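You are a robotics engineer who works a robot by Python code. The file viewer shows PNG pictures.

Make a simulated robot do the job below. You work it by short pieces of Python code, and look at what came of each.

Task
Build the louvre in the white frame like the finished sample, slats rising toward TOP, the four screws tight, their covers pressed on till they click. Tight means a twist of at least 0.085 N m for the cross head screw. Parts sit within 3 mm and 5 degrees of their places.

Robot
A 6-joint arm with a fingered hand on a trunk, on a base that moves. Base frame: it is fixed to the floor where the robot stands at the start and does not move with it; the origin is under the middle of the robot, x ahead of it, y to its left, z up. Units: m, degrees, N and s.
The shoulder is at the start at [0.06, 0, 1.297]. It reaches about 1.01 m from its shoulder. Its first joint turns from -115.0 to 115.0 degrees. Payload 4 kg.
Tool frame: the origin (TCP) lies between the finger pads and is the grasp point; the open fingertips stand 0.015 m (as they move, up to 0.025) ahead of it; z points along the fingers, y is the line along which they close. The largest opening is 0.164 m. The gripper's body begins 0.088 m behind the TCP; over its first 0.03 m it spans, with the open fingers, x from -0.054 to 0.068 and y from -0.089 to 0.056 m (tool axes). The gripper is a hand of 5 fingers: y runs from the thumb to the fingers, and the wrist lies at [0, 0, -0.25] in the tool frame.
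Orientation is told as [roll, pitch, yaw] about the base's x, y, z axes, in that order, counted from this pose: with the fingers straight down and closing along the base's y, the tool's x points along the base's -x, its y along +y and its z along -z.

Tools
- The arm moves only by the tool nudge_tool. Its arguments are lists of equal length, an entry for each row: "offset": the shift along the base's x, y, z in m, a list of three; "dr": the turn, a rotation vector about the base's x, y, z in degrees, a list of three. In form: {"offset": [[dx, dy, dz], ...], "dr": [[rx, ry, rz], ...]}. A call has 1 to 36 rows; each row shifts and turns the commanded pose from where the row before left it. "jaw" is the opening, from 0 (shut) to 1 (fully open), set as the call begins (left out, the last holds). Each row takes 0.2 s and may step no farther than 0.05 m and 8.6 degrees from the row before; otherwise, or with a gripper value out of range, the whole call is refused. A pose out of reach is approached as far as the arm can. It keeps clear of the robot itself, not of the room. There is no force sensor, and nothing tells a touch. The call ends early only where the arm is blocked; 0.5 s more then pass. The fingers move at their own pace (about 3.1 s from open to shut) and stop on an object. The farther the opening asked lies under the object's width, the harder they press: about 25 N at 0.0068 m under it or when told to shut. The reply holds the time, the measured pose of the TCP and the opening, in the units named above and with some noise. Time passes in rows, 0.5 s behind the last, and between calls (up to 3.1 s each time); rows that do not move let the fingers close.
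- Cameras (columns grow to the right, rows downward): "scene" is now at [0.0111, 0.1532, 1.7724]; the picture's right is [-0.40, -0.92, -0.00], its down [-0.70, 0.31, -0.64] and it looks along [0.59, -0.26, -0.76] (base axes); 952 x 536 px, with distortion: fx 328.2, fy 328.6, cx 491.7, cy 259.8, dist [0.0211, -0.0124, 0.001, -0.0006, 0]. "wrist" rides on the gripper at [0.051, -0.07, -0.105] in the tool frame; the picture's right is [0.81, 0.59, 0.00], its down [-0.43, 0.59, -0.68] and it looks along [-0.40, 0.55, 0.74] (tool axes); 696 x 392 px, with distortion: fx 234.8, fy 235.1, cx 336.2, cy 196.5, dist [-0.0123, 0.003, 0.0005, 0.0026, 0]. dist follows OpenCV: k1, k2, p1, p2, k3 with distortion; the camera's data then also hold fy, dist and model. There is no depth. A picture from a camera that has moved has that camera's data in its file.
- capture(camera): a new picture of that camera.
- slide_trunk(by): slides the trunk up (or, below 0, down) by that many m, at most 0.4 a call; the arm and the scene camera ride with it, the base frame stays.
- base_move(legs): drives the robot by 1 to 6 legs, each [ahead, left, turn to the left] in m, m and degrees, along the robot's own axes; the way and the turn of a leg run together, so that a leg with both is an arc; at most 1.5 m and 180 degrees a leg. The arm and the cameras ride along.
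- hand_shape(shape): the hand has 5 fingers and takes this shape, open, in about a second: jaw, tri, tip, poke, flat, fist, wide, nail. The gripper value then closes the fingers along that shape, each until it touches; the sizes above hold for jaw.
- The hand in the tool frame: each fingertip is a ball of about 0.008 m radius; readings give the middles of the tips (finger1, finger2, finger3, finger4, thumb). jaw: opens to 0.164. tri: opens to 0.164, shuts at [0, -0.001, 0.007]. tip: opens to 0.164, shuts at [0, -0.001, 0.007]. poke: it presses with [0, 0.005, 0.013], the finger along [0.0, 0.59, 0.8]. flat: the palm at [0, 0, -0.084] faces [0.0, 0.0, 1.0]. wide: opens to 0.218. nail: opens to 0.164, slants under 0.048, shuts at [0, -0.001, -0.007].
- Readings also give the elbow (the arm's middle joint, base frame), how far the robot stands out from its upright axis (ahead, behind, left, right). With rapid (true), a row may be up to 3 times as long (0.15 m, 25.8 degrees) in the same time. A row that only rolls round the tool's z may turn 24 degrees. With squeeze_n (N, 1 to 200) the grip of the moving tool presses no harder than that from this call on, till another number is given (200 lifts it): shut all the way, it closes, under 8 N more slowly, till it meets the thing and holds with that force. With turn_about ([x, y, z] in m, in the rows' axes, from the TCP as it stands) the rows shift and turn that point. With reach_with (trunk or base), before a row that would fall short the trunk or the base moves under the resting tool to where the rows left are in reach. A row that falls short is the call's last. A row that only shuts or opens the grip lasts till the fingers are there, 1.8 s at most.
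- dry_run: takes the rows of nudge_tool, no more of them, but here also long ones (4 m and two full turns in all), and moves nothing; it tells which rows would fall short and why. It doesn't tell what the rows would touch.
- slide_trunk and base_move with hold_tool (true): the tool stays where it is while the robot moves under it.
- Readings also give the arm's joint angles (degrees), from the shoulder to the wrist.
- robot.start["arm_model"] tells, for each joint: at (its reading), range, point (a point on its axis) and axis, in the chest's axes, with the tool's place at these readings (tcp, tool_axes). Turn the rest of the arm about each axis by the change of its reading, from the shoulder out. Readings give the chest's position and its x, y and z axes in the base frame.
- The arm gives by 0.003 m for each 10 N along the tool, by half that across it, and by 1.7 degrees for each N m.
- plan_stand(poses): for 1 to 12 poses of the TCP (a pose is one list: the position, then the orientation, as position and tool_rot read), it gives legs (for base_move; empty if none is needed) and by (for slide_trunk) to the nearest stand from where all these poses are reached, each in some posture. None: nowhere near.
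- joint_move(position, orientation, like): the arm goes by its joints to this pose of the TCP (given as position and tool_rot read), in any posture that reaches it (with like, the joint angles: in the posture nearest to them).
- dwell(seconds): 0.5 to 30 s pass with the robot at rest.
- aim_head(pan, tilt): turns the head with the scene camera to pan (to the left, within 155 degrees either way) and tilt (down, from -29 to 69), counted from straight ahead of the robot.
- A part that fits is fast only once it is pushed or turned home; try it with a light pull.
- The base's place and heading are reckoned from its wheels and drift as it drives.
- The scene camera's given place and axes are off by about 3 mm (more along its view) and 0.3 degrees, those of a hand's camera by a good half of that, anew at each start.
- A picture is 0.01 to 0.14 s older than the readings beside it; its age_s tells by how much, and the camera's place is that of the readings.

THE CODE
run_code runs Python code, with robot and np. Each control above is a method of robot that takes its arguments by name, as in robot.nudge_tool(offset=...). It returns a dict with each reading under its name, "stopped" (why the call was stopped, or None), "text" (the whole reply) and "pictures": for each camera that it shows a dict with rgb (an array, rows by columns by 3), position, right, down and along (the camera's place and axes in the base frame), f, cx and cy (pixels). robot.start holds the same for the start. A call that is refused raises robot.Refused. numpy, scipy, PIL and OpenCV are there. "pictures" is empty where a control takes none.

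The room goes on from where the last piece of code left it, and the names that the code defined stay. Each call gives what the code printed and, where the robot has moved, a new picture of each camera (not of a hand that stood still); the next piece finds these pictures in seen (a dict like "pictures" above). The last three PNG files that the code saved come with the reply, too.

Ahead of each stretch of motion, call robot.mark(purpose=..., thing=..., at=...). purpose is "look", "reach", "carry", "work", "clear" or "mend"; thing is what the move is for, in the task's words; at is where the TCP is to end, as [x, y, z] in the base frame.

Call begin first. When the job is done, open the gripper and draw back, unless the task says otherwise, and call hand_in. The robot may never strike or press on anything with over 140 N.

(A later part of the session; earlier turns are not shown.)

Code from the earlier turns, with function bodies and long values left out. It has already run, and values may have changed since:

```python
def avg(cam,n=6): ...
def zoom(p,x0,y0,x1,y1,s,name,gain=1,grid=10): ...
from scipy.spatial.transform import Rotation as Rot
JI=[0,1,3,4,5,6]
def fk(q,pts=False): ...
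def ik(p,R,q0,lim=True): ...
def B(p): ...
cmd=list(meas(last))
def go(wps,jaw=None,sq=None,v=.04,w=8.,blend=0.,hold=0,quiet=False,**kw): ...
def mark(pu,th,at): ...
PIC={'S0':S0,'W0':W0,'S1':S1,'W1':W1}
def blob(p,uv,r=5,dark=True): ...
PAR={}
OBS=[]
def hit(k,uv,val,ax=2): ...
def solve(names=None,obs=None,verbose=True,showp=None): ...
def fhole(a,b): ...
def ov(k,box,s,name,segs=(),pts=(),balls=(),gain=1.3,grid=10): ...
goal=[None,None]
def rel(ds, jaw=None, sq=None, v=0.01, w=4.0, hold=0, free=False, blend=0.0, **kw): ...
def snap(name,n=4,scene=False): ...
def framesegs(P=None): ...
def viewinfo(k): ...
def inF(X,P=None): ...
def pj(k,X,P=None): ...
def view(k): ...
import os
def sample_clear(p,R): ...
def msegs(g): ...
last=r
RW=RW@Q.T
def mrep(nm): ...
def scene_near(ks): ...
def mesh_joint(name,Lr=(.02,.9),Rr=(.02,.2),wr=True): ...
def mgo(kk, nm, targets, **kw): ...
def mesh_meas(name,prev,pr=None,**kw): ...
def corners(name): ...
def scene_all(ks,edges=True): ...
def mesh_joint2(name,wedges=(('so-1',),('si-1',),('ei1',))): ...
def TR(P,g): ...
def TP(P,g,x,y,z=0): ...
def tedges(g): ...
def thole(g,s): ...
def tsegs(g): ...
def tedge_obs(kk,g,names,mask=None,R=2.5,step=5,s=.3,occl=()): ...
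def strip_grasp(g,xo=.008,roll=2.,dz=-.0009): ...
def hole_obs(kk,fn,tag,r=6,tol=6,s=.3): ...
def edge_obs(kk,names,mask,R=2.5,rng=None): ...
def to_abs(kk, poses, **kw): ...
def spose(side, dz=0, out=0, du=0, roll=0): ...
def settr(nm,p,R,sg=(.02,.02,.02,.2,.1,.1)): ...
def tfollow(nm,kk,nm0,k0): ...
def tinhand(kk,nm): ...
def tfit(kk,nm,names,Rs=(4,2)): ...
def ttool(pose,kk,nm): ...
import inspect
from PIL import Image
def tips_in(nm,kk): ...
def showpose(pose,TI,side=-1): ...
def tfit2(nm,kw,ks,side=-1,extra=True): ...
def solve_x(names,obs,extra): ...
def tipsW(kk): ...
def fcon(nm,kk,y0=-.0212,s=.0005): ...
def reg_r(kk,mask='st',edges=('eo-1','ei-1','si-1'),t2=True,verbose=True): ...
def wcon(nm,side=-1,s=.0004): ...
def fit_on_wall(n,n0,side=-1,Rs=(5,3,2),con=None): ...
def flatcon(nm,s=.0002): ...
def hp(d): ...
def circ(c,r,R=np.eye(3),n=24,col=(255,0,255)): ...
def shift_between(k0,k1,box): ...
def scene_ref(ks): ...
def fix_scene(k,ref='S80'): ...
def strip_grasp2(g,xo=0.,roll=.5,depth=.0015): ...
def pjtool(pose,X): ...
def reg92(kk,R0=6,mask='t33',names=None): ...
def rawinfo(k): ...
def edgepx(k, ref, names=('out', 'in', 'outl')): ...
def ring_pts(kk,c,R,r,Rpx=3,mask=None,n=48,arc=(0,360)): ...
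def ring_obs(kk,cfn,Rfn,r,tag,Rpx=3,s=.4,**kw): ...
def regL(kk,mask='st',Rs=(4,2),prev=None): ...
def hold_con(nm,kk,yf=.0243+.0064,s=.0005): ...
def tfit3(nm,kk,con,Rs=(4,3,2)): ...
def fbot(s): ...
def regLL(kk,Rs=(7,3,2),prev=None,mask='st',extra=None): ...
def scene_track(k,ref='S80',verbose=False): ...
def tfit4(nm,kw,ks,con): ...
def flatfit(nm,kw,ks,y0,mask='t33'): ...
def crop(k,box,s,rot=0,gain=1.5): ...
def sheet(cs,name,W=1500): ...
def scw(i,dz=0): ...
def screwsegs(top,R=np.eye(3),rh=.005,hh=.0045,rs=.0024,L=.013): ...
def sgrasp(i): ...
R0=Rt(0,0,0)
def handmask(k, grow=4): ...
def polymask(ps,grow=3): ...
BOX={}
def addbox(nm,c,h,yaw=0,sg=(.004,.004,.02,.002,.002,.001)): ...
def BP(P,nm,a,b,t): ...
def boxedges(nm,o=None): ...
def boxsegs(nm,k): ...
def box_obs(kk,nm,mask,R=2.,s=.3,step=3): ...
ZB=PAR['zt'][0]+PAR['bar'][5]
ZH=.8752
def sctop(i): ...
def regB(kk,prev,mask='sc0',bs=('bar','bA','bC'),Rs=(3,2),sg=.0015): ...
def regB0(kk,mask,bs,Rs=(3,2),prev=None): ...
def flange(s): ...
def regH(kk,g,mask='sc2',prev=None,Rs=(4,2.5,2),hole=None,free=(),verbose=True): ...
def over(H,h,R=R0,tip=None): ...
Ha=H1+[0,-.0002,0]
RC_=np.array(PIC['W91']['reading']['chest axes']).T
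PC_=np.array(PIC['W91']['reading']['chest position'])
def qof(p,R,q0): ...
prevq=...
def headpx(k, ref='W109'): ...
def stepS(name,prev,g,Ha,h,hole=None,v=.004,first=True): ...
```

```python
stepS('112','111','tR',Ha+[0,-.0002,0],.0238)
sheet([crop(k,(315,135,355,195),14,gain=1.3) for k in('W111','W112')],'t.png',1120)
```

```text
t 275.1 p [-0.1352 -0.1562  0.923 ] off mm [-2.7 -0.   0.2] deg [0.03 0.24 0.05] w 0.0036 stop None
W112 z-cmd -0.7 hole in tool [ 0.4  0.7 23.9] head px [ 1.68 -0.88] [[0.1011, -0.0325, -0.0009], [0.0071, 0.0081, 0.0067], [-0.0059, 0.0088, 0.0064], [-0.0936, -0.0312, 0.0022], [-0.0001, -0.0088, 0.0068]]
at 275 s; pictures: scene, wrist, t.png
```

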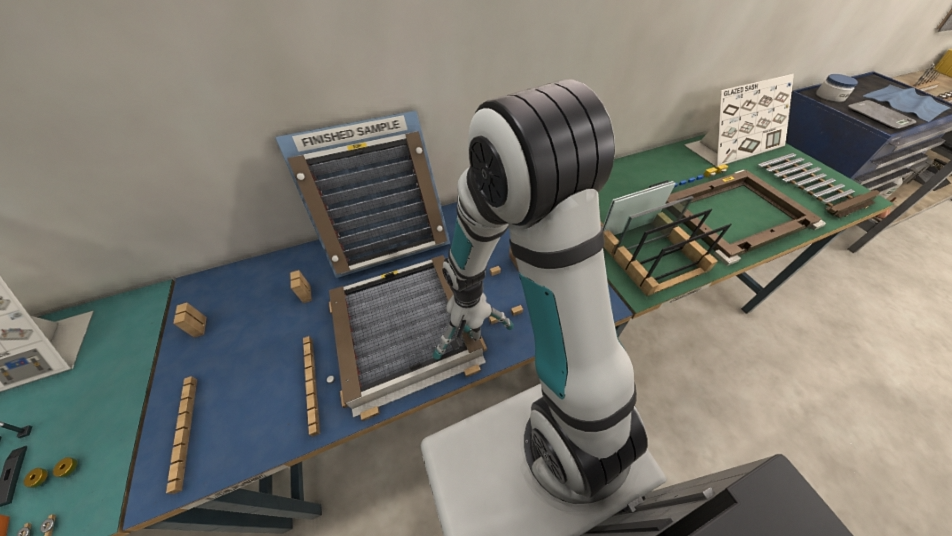

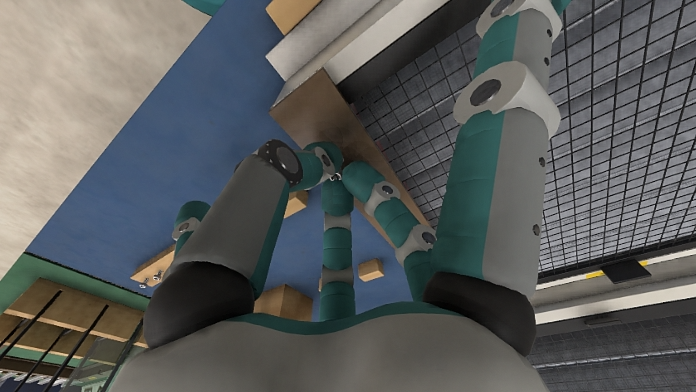

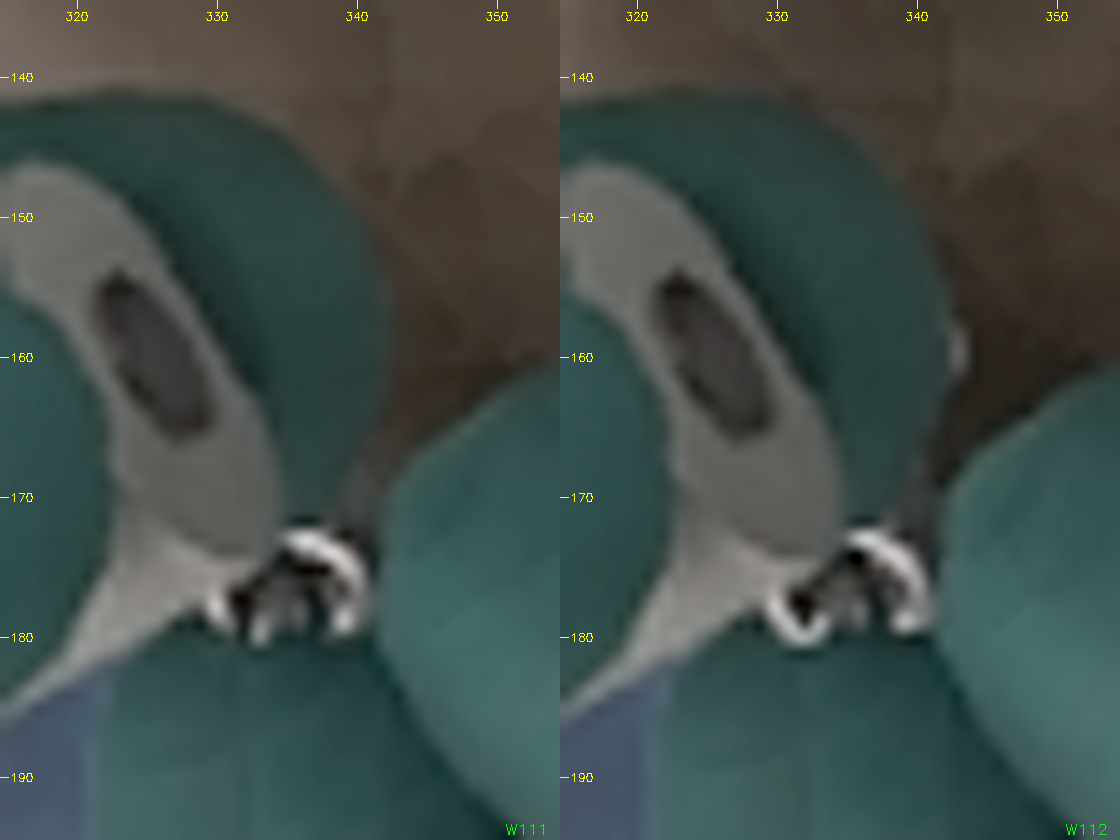

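```python
stepS('113','112','tR',Ha+[0,-.0004,0],.0200)
sheet([crop(k,(315,135,355,195),14,gain=1.3) for k in('W112','W113')],'t.png',1120)
```

```text
t 275.7 p [-0.1357 -0.1567  0.9193] off mm [-3.2 -0.3  0.4] deg [-0.11  0.08 -0.04] w 0.0042 stop None
W113 z-cmd -2.2 hole in tool [ 0.2  0.1 18.4] head px [ 1.52 -0.87] [[0.1011, -0.0325, -0.0009], [0.0064, 0.0093, 0.0063], [-0.0069, 0.0086, 0.0064], [-0.0936, -0.0312, 0.0022], [-0.0001, -0.0088, 0.0068]]
at 276 s; pictures: scene, wrist, t.png
```

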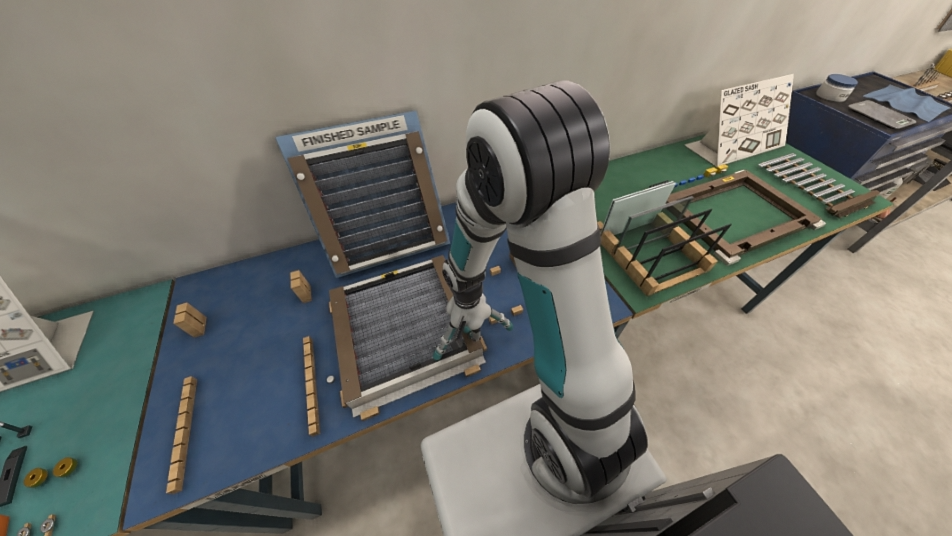

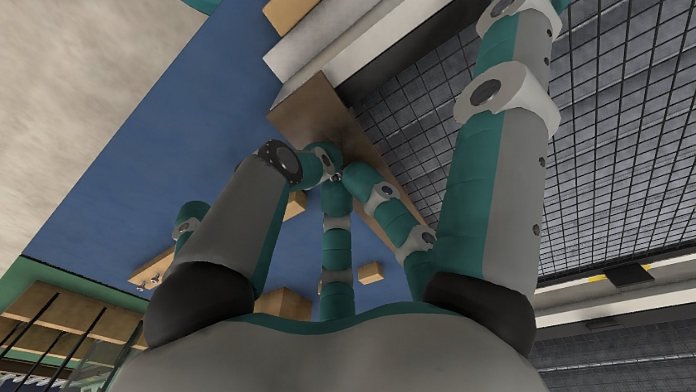

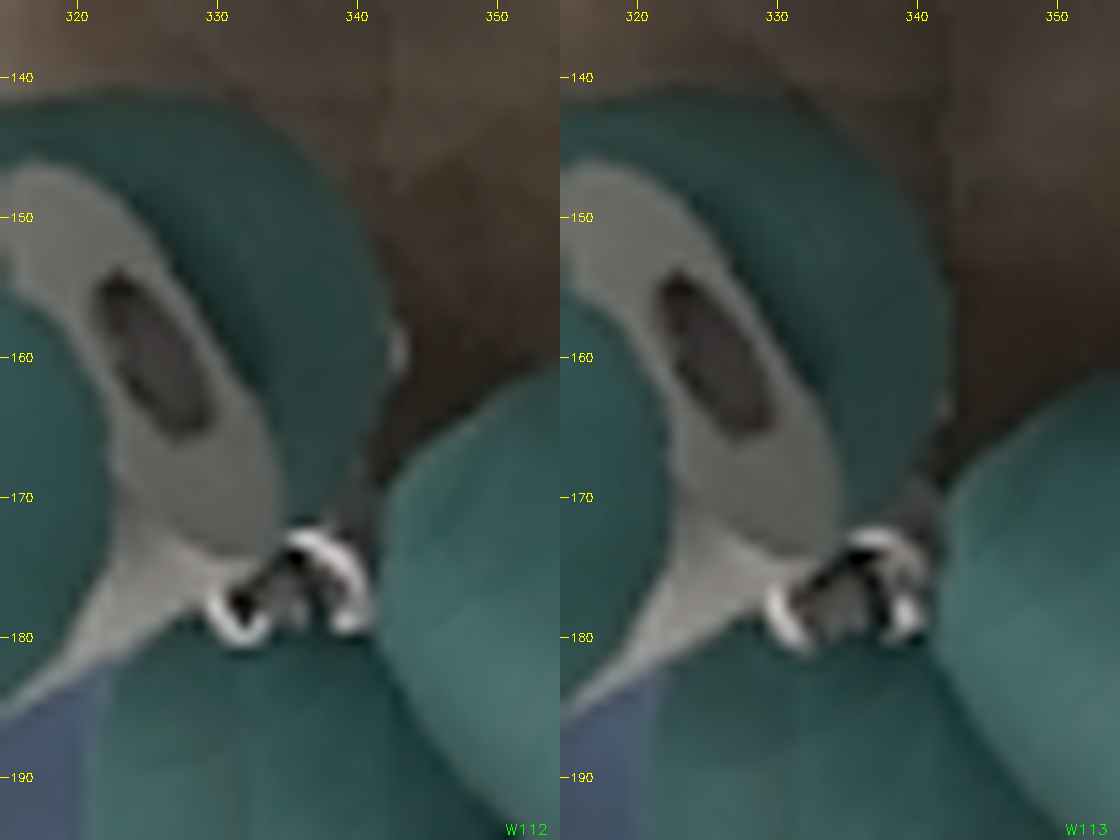

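```python
mark('clear','screw',goal[0]+[0,0,.004])
rel([(np.array([0,0,.0005]),None),(np.array([0,0,.0035]),None)],jaw=.135,sq=10,v=[.0002,.003])
snap('114',6,scene=True);print(last['fingertips'])
p,R=regH('W114','tR',mask='sc0',prev='W113',Rs=(3,2));print(np.round(R.T@(Ha-p)*1e3,1))
top=np.r_[fhole(-1,-1)(PAR)[:2],PAR['tR'][2]+.0115]
ov('W114',(310,140,365,195),16,'w.png',segs=screwsegs(top,rh=.0047,hh=.0037,rs=.0025,L=.0115)+circ(thole('tR',-1)(PAR),.0031),grid=10,gain=1.5)
zoom(PIC['W114'],310,140,365,195,16,'w2.png',1.5,10)
```

```text
t 278.0 p [-0.1374 -0.1553  0.9226] off mm [-4.9  1.  -0.4] deg [-0.05  0.16 -0.06] w 0.0213 stop None
[[0.1124, -0.0367, -0.0111], [0.0109, 0.0151, 0.0072], [-0.0112, 0.0151, 0.0058], [-0.1112, -0.0365, -0.0094], [-0.0006, -0.0184, 0.0077]]
vW114 [ 1.8  2.6  2.7 -3.3  3.1  0.4] +- [0.2 0.5 0.5 2.1 1.3 1.5]

[('ttRin', 14), ('ttRout', 14), ('ttRn', 14), ('@eo-1', 14), ('@ei-1', 14), ('@eo1', 14), ('@ei1', 14)]
[ 0.   0.4 23.7]
at 278 s; pictures: scene, wrist, w.png, w2.png
```

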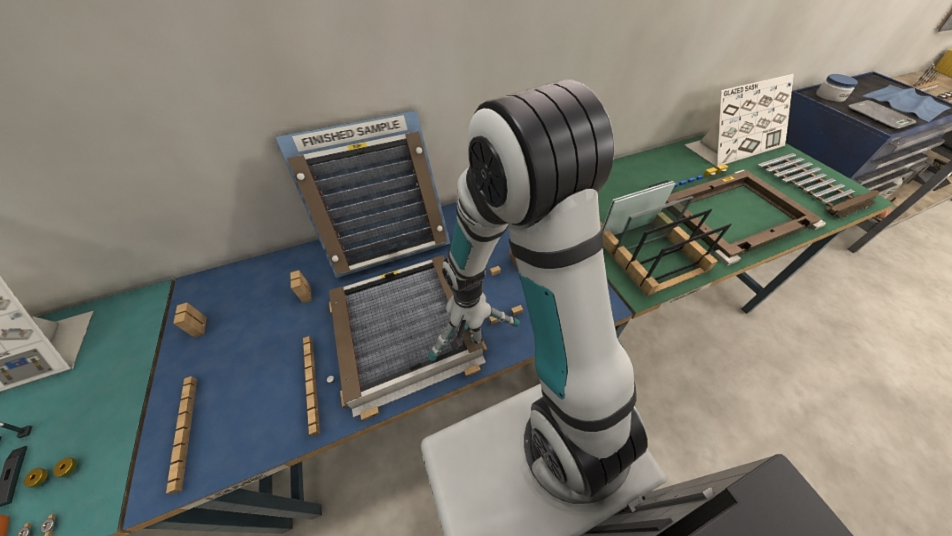

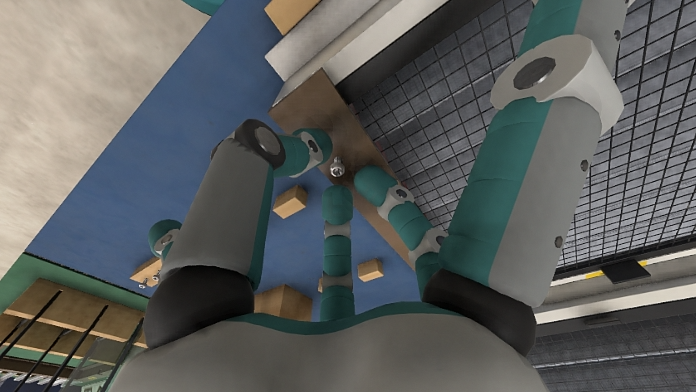

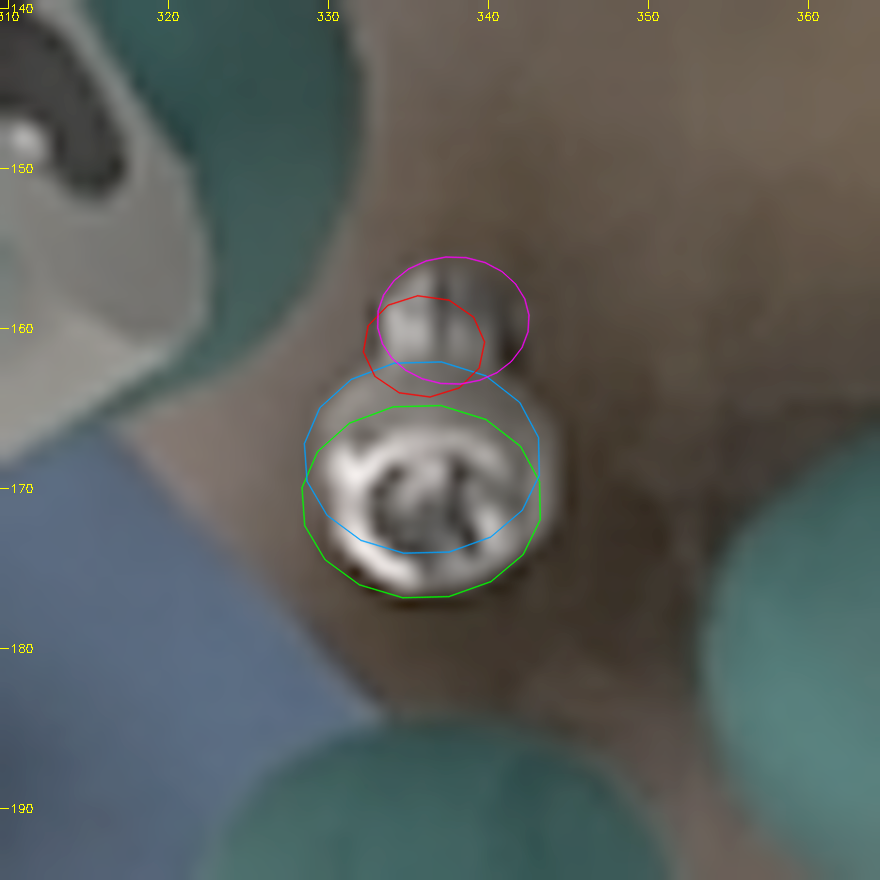

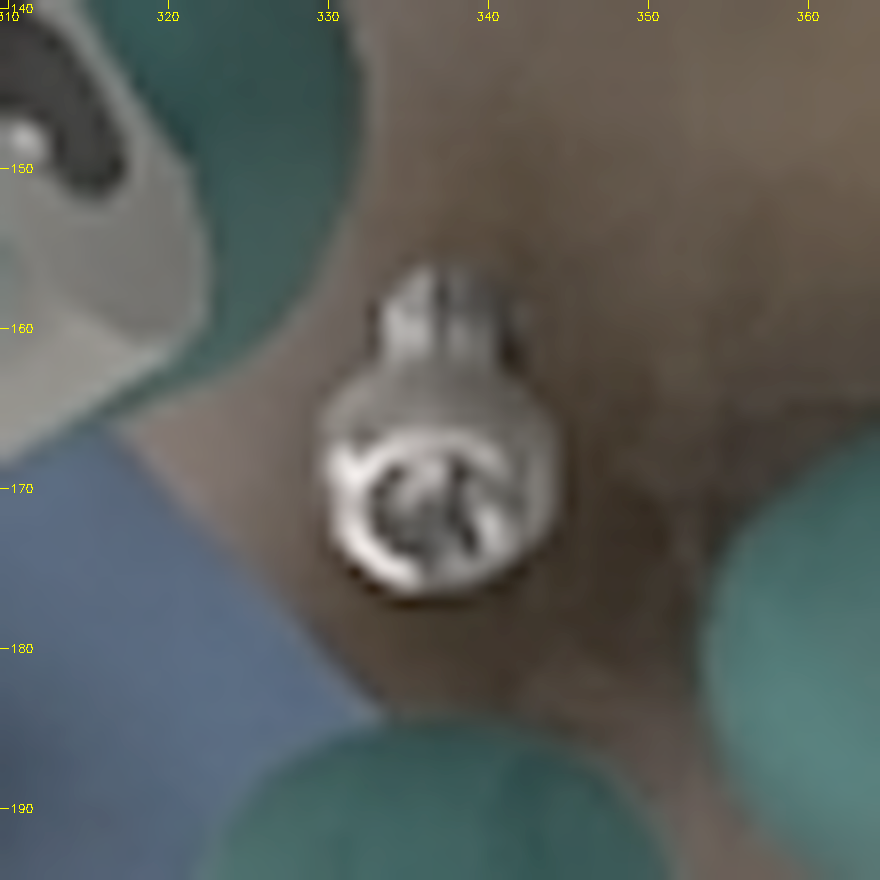

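```python
ZG=ZB+.0181;HEADT=np.array([-.0008,-.0002,0])
def gpose(i): return np.r_[(sctop(i)-R0@HEADT)[:2],ZG]
OFFB=PIC['W104']['cmd'][0]-viewinfo('W104')[0]+[-.0004,0,.0006]
def go_cmd(wps,**kw):
    # wps in command coordinates (goal + known offset)
    W=[(np.array(p,float),Rot.from_rotvec([0,0,-np.radians(.25)]).as_matrix()@R) for p,R in wps];go(W,quiet=True,**kw);goal[0],goal[1]=np.array(wps[-1][0],float),wps[-1][1]
def to_screw(i,via,name,vv):
    g=gpose(i);mark('reach','screw',g)
    wps=via+[(g+OFFB+[0,.012,.05],R0),(g+OFFB+[0,0,.025],R0),(g+OFFB+[0,0,.004],R0)]
    go_cmd(wps,v=vv+[.025,.012],jaw=.15,sq=10,blend=.7,hold=1);return look_screw(i,name,'W104')
def look_screw(i,name,prev,mask='sc0'):
    kk='W'+name;snap(name,6);regB0(kk,mask,('bar','bA','bC','bD'),Rs=(4,3,2),prev=prev);p,R=viewinfo(kk)
    print(kk,'t',last['clock'],'reg-cmd',np.round((p-PIC[kk]['cmd'][0])*1e3,1),'rot',np.round(Rot.from_matrix(R@R0.T).as_rotvec(degrees=True),2),'head in tool',np.round(R.T@(sctop(i)-p)*1e3,1),'w',last['gripper_width'])
    ov(kk,(270,120,400,225),9,'w.png',segs=sum([screwsegs(sctop(j),rh=.0047,hh=.0037,rs=.0025,L=ZH-ZB) for j in range(i,4)],[])+boxsegs('bar',kk),grid=10,gain=1.3)
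c=cmd[0].copy()
to_screw(1,[(c+[0,-.003,.025],R0),(np.array([-.125,-.24,.955]),R0)],'115',[.02,.04,.048])
```

```text
vW115 [ 2.1 -1.4  1.9 -7.2 -2.6 -2.4] +- [0.2 0.4 0.4 1.7 1.2 0.8]
W115 bbC -0.5/0.1 | W115 bbD -0.6/0.1 | W115 bbD 0.7/0.1
W115 t 281.4 reg-cmd [ 4.3 -0.2 -1. ] rot [-0.28 -0.2  -0.08] head in tool [-0.2 -2.3 10.9] w 0.0255
at 281 s; pictures: scene, wrist, w.png
```

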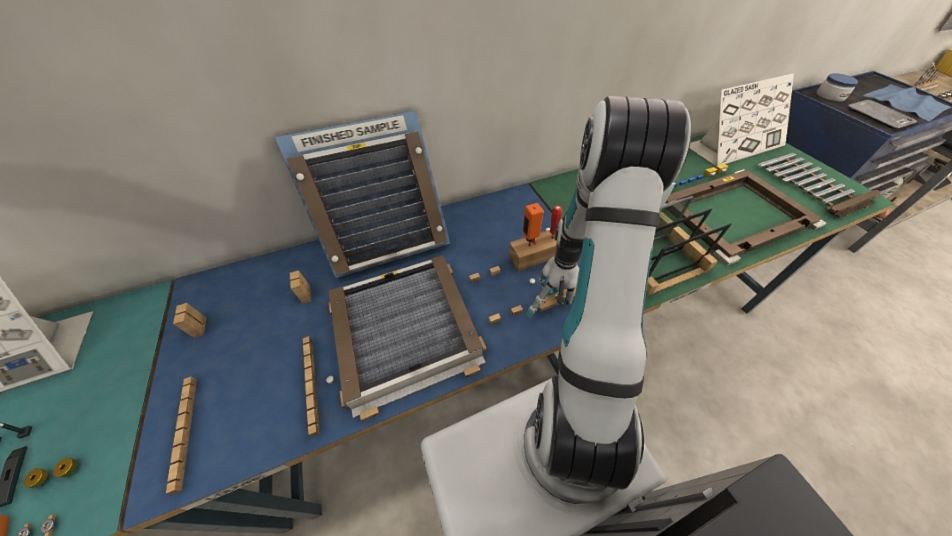

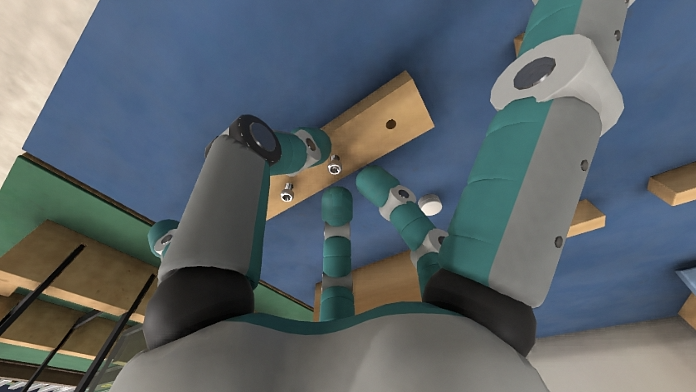

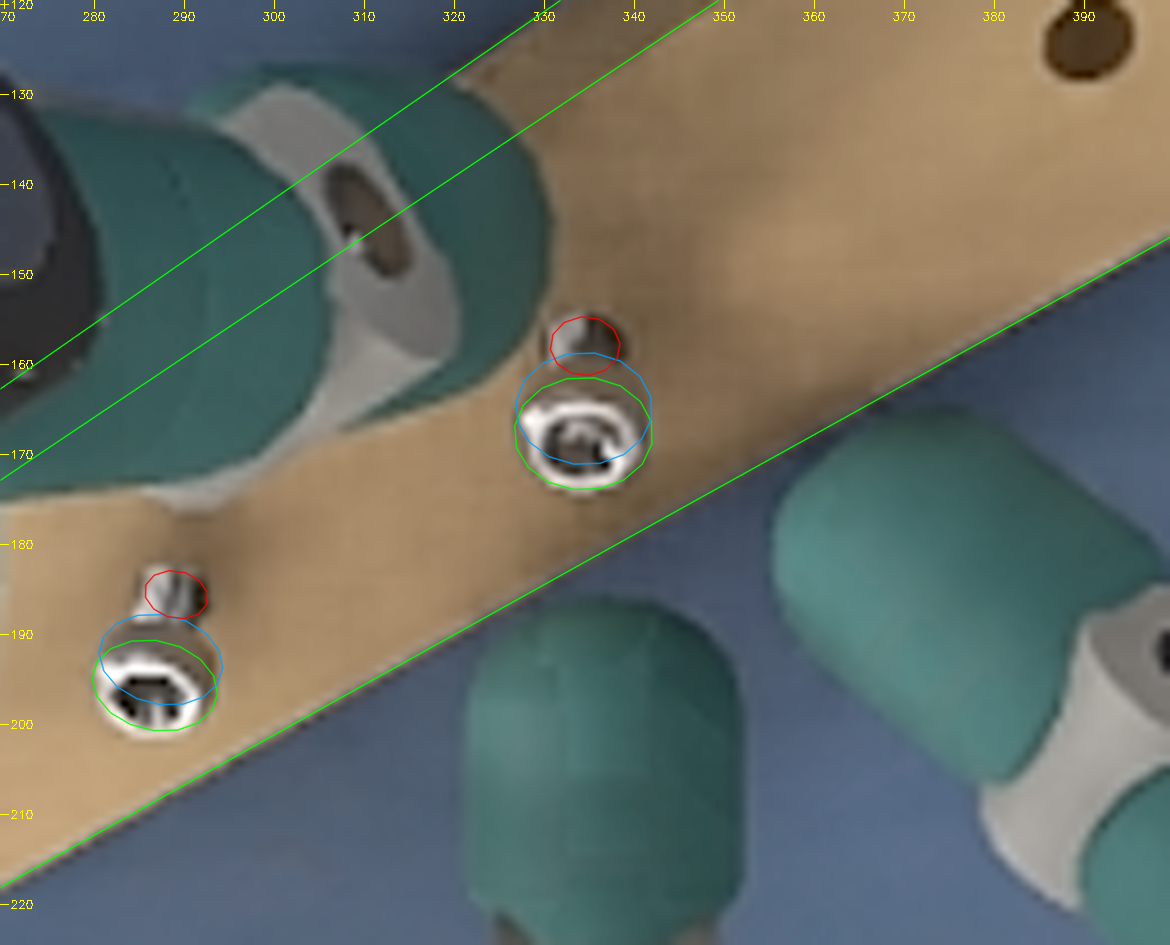

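```python
def centre_screw(i,name,prev):
    p,R=viewinfo('W'+prev);to_abs('W'+prev,[(np.r_[(sctop(i)-R@HEADT)[:2],ZG],R)],v=.005,jaw=.108);look_screw(i,name,'W'+prev)
centre_screw(1,'116','115')
```

```text
t 282.1 p [-0.1115 -0.4363  0.8824] off mm [-3.3 -0.5  0.5] deg [0.39 0.28 0.04] w 0.0207 stop None
vW116 [ 3.1  0.6  0.1 -4.4 -4.  -3. ] +- [0.2 0.2 0.2 1.3 1.1 0.7]
W116 bbC 0.6/0.1 | W116 bbC -0.9/0.1 | W116 bbD -0.6/0.1 | W116 bbD 1.0/0.1
W116 t 282.1 reg-cmd [3.3 0.8 0.3] rot [-0.26  0.05 -0.06] head in tool [-1.7  0.8  8. ] w 0.0207
at 282 s; pictures: scene, wrist, w.png
```

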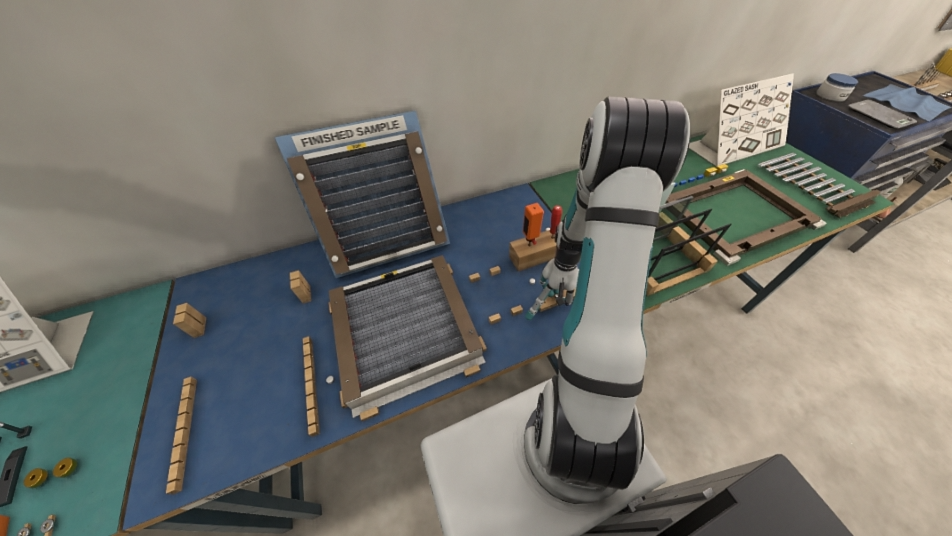

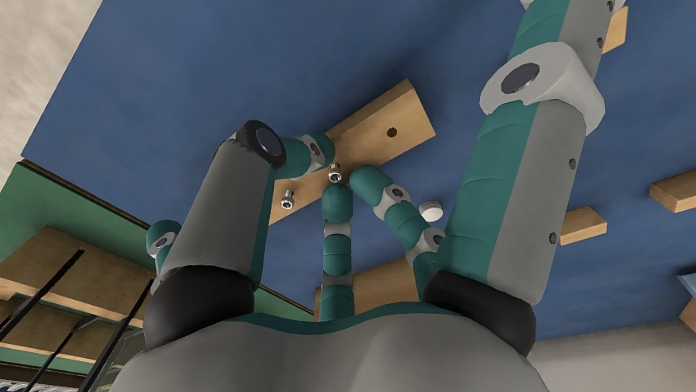

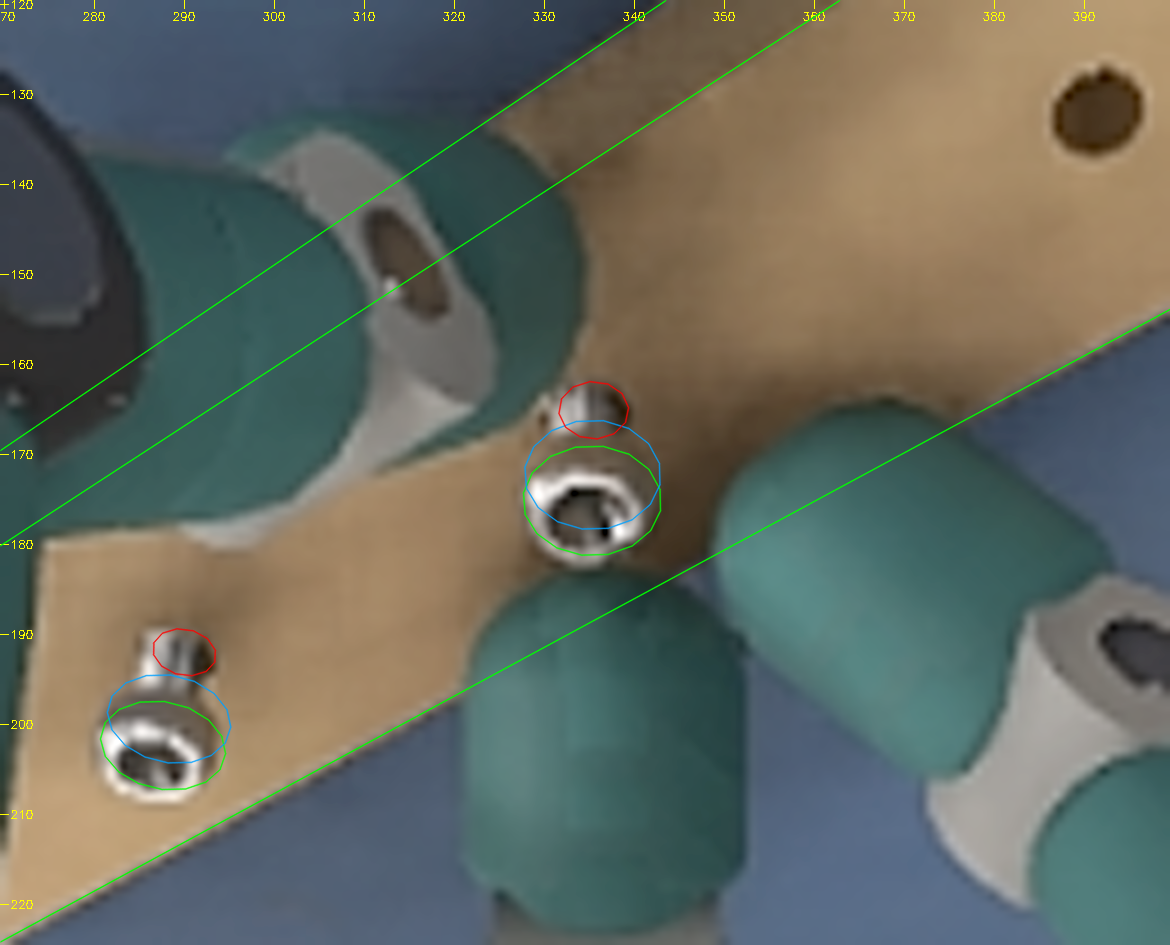

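```python
rel([(np.array([.0005,-.0003,-.0014]),None)],jaw=0.,sq=5,v=.004,hold=1)
snap('117',6);print(last['fingertips'])
for it in range(2):
    for k,m in(('W115','sc0'),('W116','sc0'),('W117','sc1'),('W103','sc0'),('W104','sc0')): regB0(k,m,('bar','bA','bC','bD'),Rs=(2.5,),prev=k if 'v'+k in PAR else 'W116')
    ks=['W102','W103','W104','W115','W116','W117']
    solve(['v'+k for k in ks]+['bA','bC','bD','bar'],[o for o in OBS if o[5][:1]=='b' and o[5][1:] in BOX and (o[1] in ks or o[1][0]=='S' or o[5]=='bbar' and o[1] in('W80','W67'))],verbose=False)
for k in ks: print(k,viewinfo(k)[0],np.round((viewinfo(k)[0]-PIC[k]['cmd'][0])*1e3,1),np.round((viewinfo(k)[0]-rawinfo(k)[0])*1e3,1))
print(PAR['bar'],PAR['bC'],PAR['bD'])
p,R=viewinfo('W117');print('hole axis in tool',np.round(R.T@(np.r_[sctop(1)[:2],p[2]-.026]-p)*1e3,1))
sheet([crop(k,(315,135,355,195),14,gain=1.3) for k in('W105','W117')],'t.png',1120)
```

```text
t 283.0 p [-0.1105 -0.4367  0.8833] off mm [-2.8 -0.5  2.8] deg [0.36 0.19 0.06] w 0.0009 stop None
[[0.111, -0.0363, -0.0085], [0.0056, 0.0071, 0.0074], [-0.0066, 0.01, 0.0076], [-0.1133, -0.0366, -0.0115], [0.0006, -0.0111, 0.0087]]
vW115 [ 2.1 -1.4  1.9 -7.2 -2.6 -2.4] +- [0.2 0.4 0.4 1.7 1.2 0.8]
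W115 bbC -0.5/0.1 | W115 bbD -0.6/0.1 | W115 bbD 0.7/0.1
vW116 [ 3.1  0.6  0.1 -4.4 -4.  -3. ] +- [0.2 0.2 0.2 1.3 1.1 0.7]
W116 bbC 0.6/0.1 | W116 bbC -0.9/0.1 | W116 bbD -0.6/0.1 | W116 bbD 1.0/0.1
vW117 [ 2.4 -0.   0.7 -6.5 -2.  -3.6] +- [0.2 0.2 0.2 1.1 1.1 0.7]
W117 bbC 0.5/0.1 | W117 bbC -1.7/0.1 | W117 bbD 0.7/0.1
vW103 [ 2.5  0.2 -0.3 -3.4  1.8 -3.2] +- [0.1 0.2 0.2 1.3 0.9 0.6]
W103 bbA -0.8/1.0 | W103 bbC 0.5/0.1
vW104 [ 2.1  0.1  0.9 -5.   0.7 -4.4] +- [0.2 0.2 0.2 1.3 1.  0.6]
W104 bbA -0.8/1.0 | W104 bbC 0.6/0.1 | W104 bbD -0.7/0.3
vW115 [ 1.1 -0.1  0.6 -2.   1.5 -3.9] +- [0.2 0.4 0.3 1.6 1.  0.8]

vW116 [ 2.   0.8 -0.1 -2.8  1.8 -2.8] +- [0.2 0.2 0.2 1.2 0.9 0.7]

vW117 [ 1.6  0.3  0.5 -4.3  2.1 -2.2] +- [0.2 0.2 0.2 1.1 0.9 0.7]
W117 bbA 0.2/0.6
vW103 [ 2.3  0.6 -1.  -1.2  1.7 -1. ] +- [0.1 0.2 0.2 1.2 0.9 0.6]
W103 bbA -0.8/1.0
vW104 [ 2.   0.6  0.2 -2.8  0.6 -2.4] +- [0.1 0.2 0.2 1.3 0.9 0.6]
W104 bbA -0.7/1.0
W102 [-0.1079 -0.3989  0.9217] [ 2.5  1.9 -0.7] [1.6 1.6 1.6]
W103 [-0.1095 -0.3982  0.883 ] [ 1.8  0.5 -0.1] [1.4 2.2 1.6]
W104 [-0.109  -0.3967  0.8822] [1.4 0.6 0.2] [1.9 1.3 0.8]
W115 [-0.1069 -0.4365  0.8876] [ 3.5 -0.2  0.5] [ 1.1  0.7 -0.2]
W116 [-0.1096 -0.435   0.8835] [2.9 0.7 0.6] [1.9 1.3 1.1]
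W117 [-0.1087 -0.4358  0.8837] [3.4 0.2 2.2] [1.8 0.9 0.4]
[-0.1085 -0.4566 -0.0031  0.0162  0.0798  0.0161] [ 0.0639 -0.2399  0.0074  0.0081  0.0152  0.0195] [ 0.0726 -0.4793 -0.0006  0.0347  0.0955  0.0703]
hole axis in tool [-0.8  0.1 26. ]
at 283 s; pictures: scene, wrist, t.png
```

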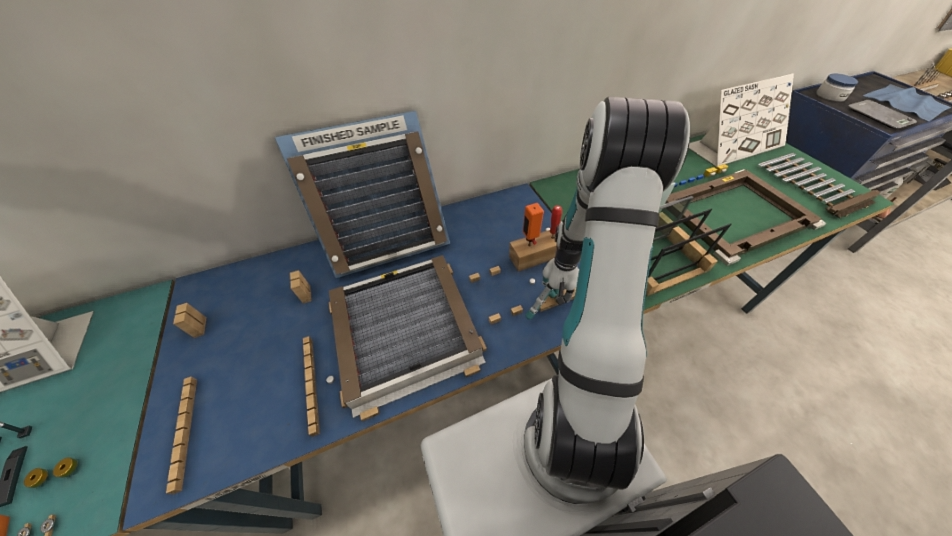

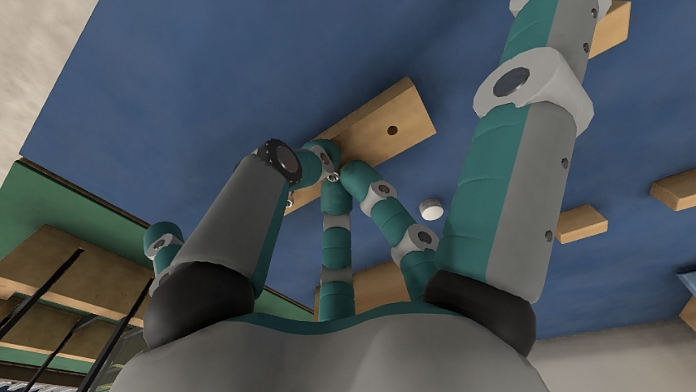

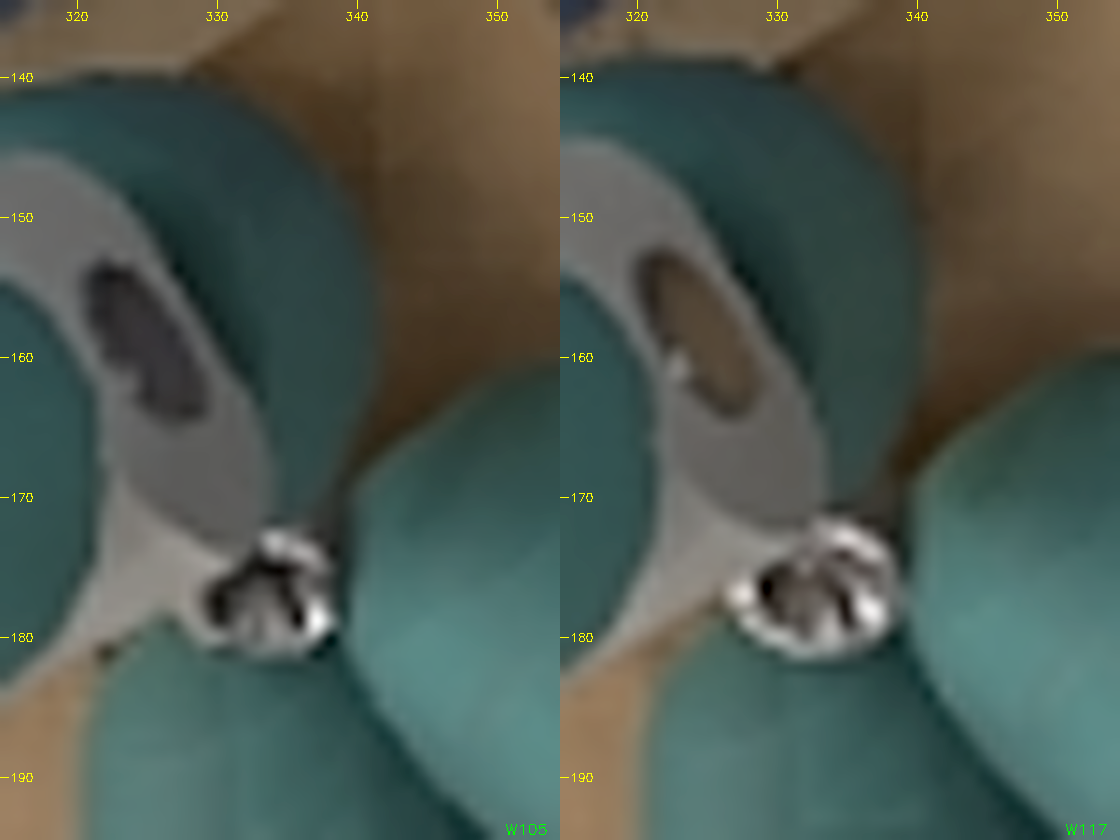

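```python
def carry_screw(g,s,via,vv,name,off=(-.0022,0,.002),h=.055):
    H=thole(g,s)(PAR);mark('carry','screw',H+[0,0,.02]);c=cmd[0].copy()
    wps=[(c+[0,0,.012],R0),(c+[0,0,.028],R0)]+via+[(H+off+[-.002,-.003,h],R0)]
    go_cmd(wps,v=[.007,.012]+vv,blend=.7,hold=1)
    kk='W'+name;snap(name,6,scene=True);view(kk);PAR['v'+kk][:]=[.0015,0,.001,0,0,0]
    p,R=regH(kk,g,hole=s,Rs=(4,2.5,2));b=np.array(blob(PIC[kk],blob(PIC[kk],pj(kk,H)[0],7),7));Hs=hit(kk,b,PAR[g][2])
    print(kk,'t',last['clock'],'reg-cmd',np.round((p-PIC[kk]['cmd'][0])*1e3,1),'reg-raw',np.round((p-rawinfo(kk)[0])*1e3,1),'hole',np.round(np.array(inF(Hs))*1e3,1),'in tool',np.round(R.T@(Hs-p)*1e3,1),last['fingertips'])
    ov(kk,(0,0,696,392),2,'w.png',segs=tsegs(g)+framesegs()[:4]+framesegs()[8:12],grid=50,gain=1.3)
    x,y=int(b[0]),int(b[1]);ov(kk,(x-10,y-10,x+10,y+10),28,'a.png',segs=circ(Hs,.0031)+circ(Hs-[0,0,.004],.0021,col=(255,255,0)),grid=5,gain=2.)
    sheet([np.array(Image.open('a.png')),crop(kk,(x-10,y-10,x+10,y+10),28,gain=2.),crop(kk,(315,155,355,195),14,gain=1.3)],'t.png',1680);os.remove('a.png')
    return Hs
print(sample_clear(thole('tR',1)(PAR)+[0,0,.02],R0))
H2=carry_screw('tR',1,[(np.array([-.10,-.41,.945]),R0),(np.array([-.055,-.30,.965]),R0),(np.array([.085,-.175,.965]),R0)],[.03,.045,.045,.025],'118')
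```

```text
[ 69.  77.  99. 130. 162.]
vW118 [ 1.3  0.2 -0.1 -3.2  6.7 -4.3] +- [0.4 0.4 0.6 2.  2.2 1. ]
W118 ttRin -1.3/0.4 | W118 @eo1 -1.2/0.1
[('ttRin', 14), ('ttRout', 14), ('ttRf', 4), ('@eo1', 12), ('@ei1', 14), ('thole', 2)]
W118 t 286.9 reg-cmd [ 0.1  2.8 -1.4] reg-raw [1.6 1.5 0.4] hole [ 119.9 -158.6    4. ] in tool [-0.2  4.1 55.6] [[0.0968, -0.0316, 0.0016], [0.0028, 0.004, 0.0095], [-0.0061, 0.005, 0.008], [-0.0935, -0.0296, 0.0028], [-0.0002, -0.0063, 0.0068]]
at 287 s; pictures: scene, wrist, w.png, t.png
```

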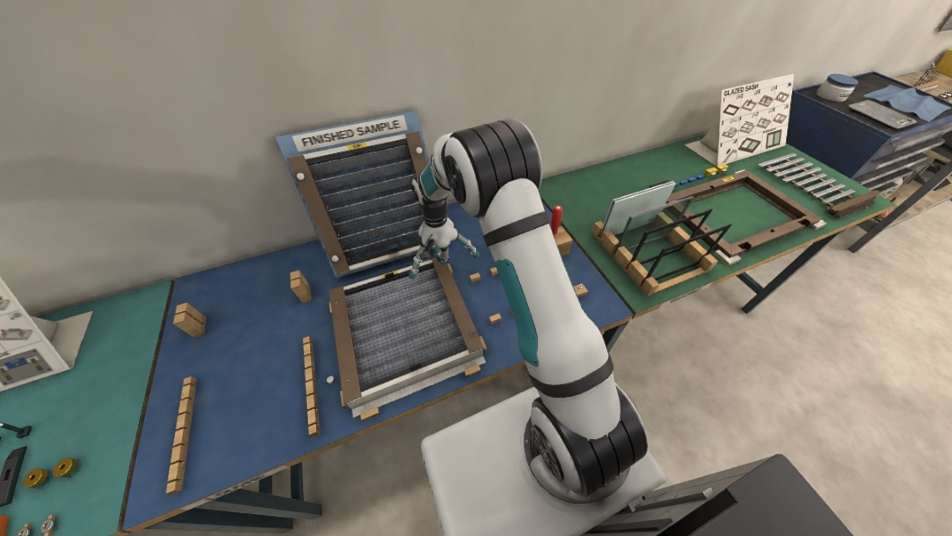

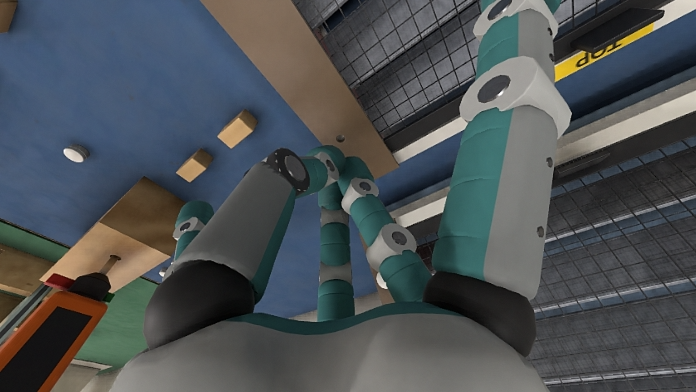

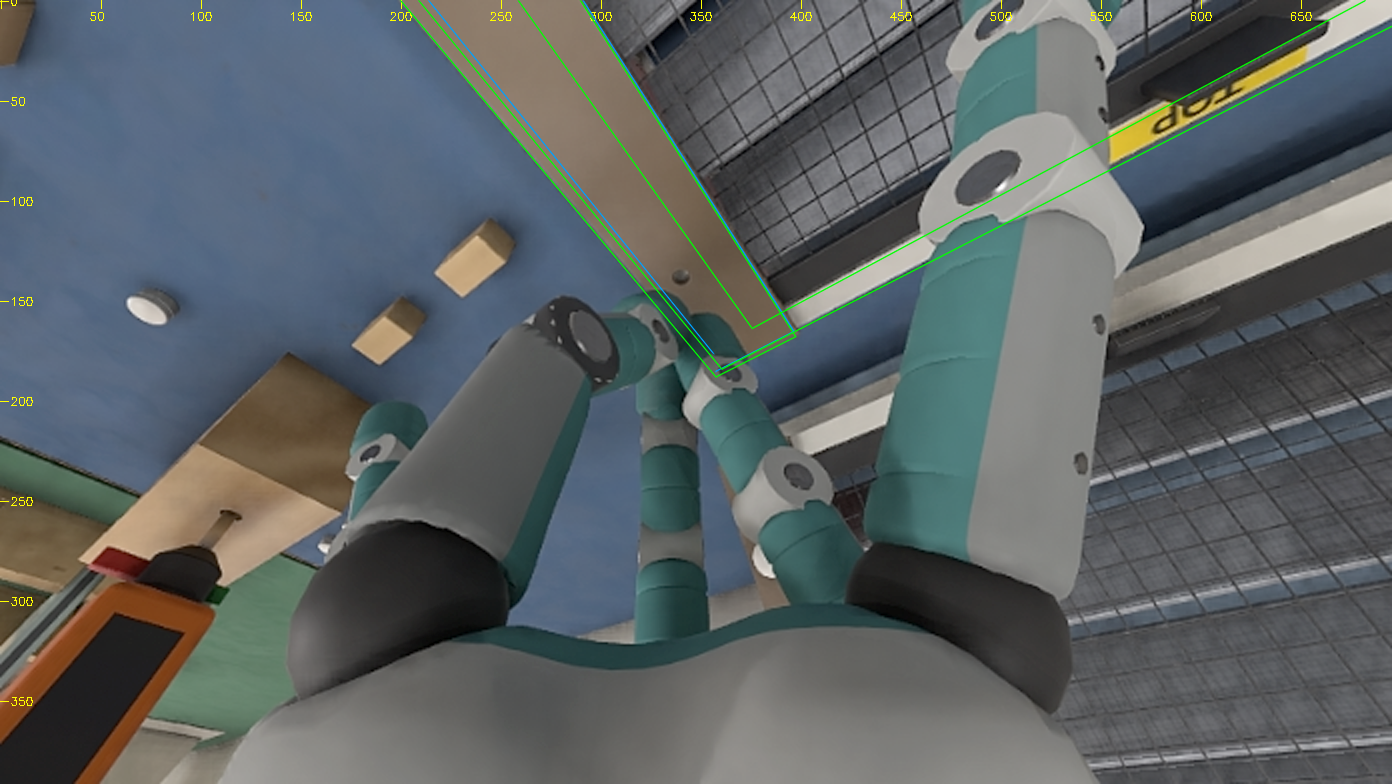

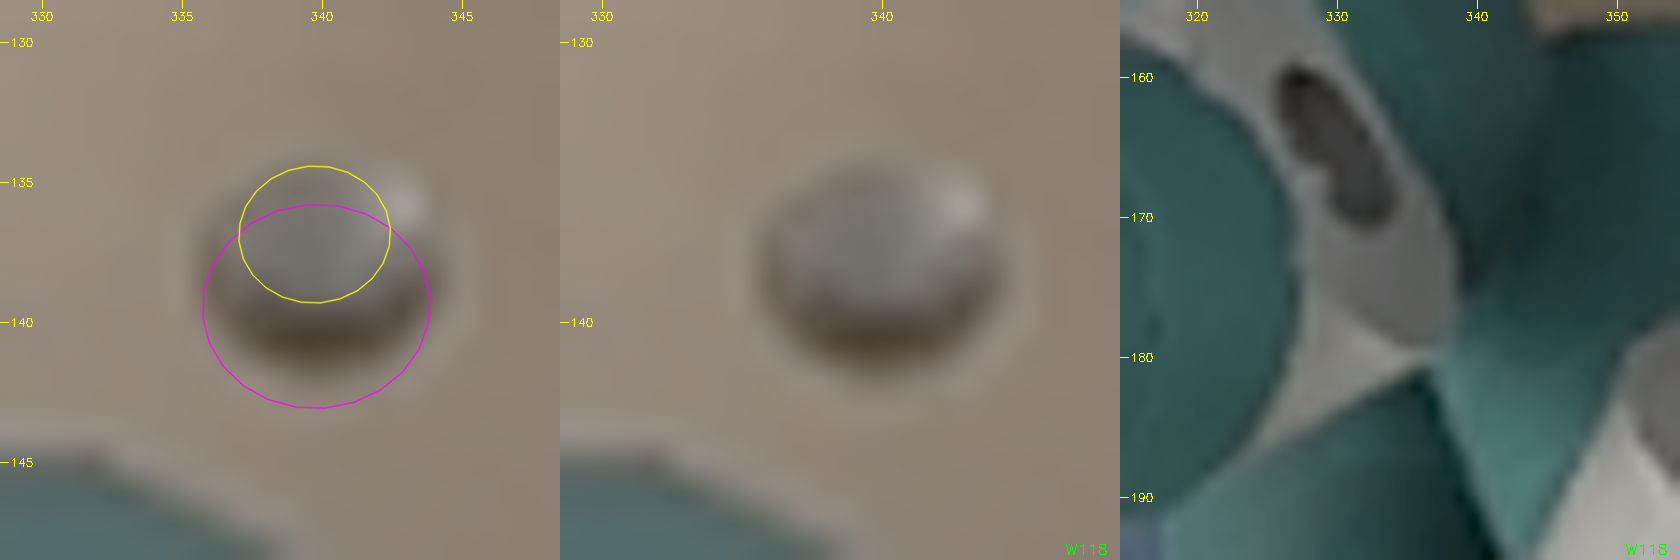

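```python
PIC['S118b']=avg('scene',10)
zoom(PIC['S118b'],420,230,640,370,7,'s.png',1.2,20)
zoom(PIC['W118'],0,0,300,300,5,'w.png',1.2,20)
print(last['text'])
```

```text
clock: 286.9
position: [0.7553, -0.4733, 0.9541]
tool_rot: [-0.1, 0.0, -95.8]
gripper_width: 0.0
shape: tri
fingertips: [[0.0968, -0.0316, 0.0016], [0.0028, 0.004, 0.0095], [-0.0061, 0.005, 0.008], [-0.0935, -0.0296, 0.0028], [-0.0002, -0.0063, 0.0068]]
joint angles: [-3.5, 42.0, 0.0, 91.7, 0.1, 46.3, 3.7]
elbow: [0.4302, -0.4658, 1.4552]
joints allow a turn about the tool's z of: [170.0, -170.0]
trunk travel left (down, up): [-0.748, 0.242]
robot x, y, heading: [0.1133, -0.4503, -5.5]
stands out: [0.701, 0.333, 0.308, 0.308]
chest position: [0.1129, -0.4464, 1.2194]
chest axes: [[0.9954, -0.0954, -0.0019], [0.0954, 0.9954, -0.001], [0.002, 0.0008, 1.0]]
head pan, tilt: [-23.6, 49.9]
at 287 s; pictures: s.png, w.png
```

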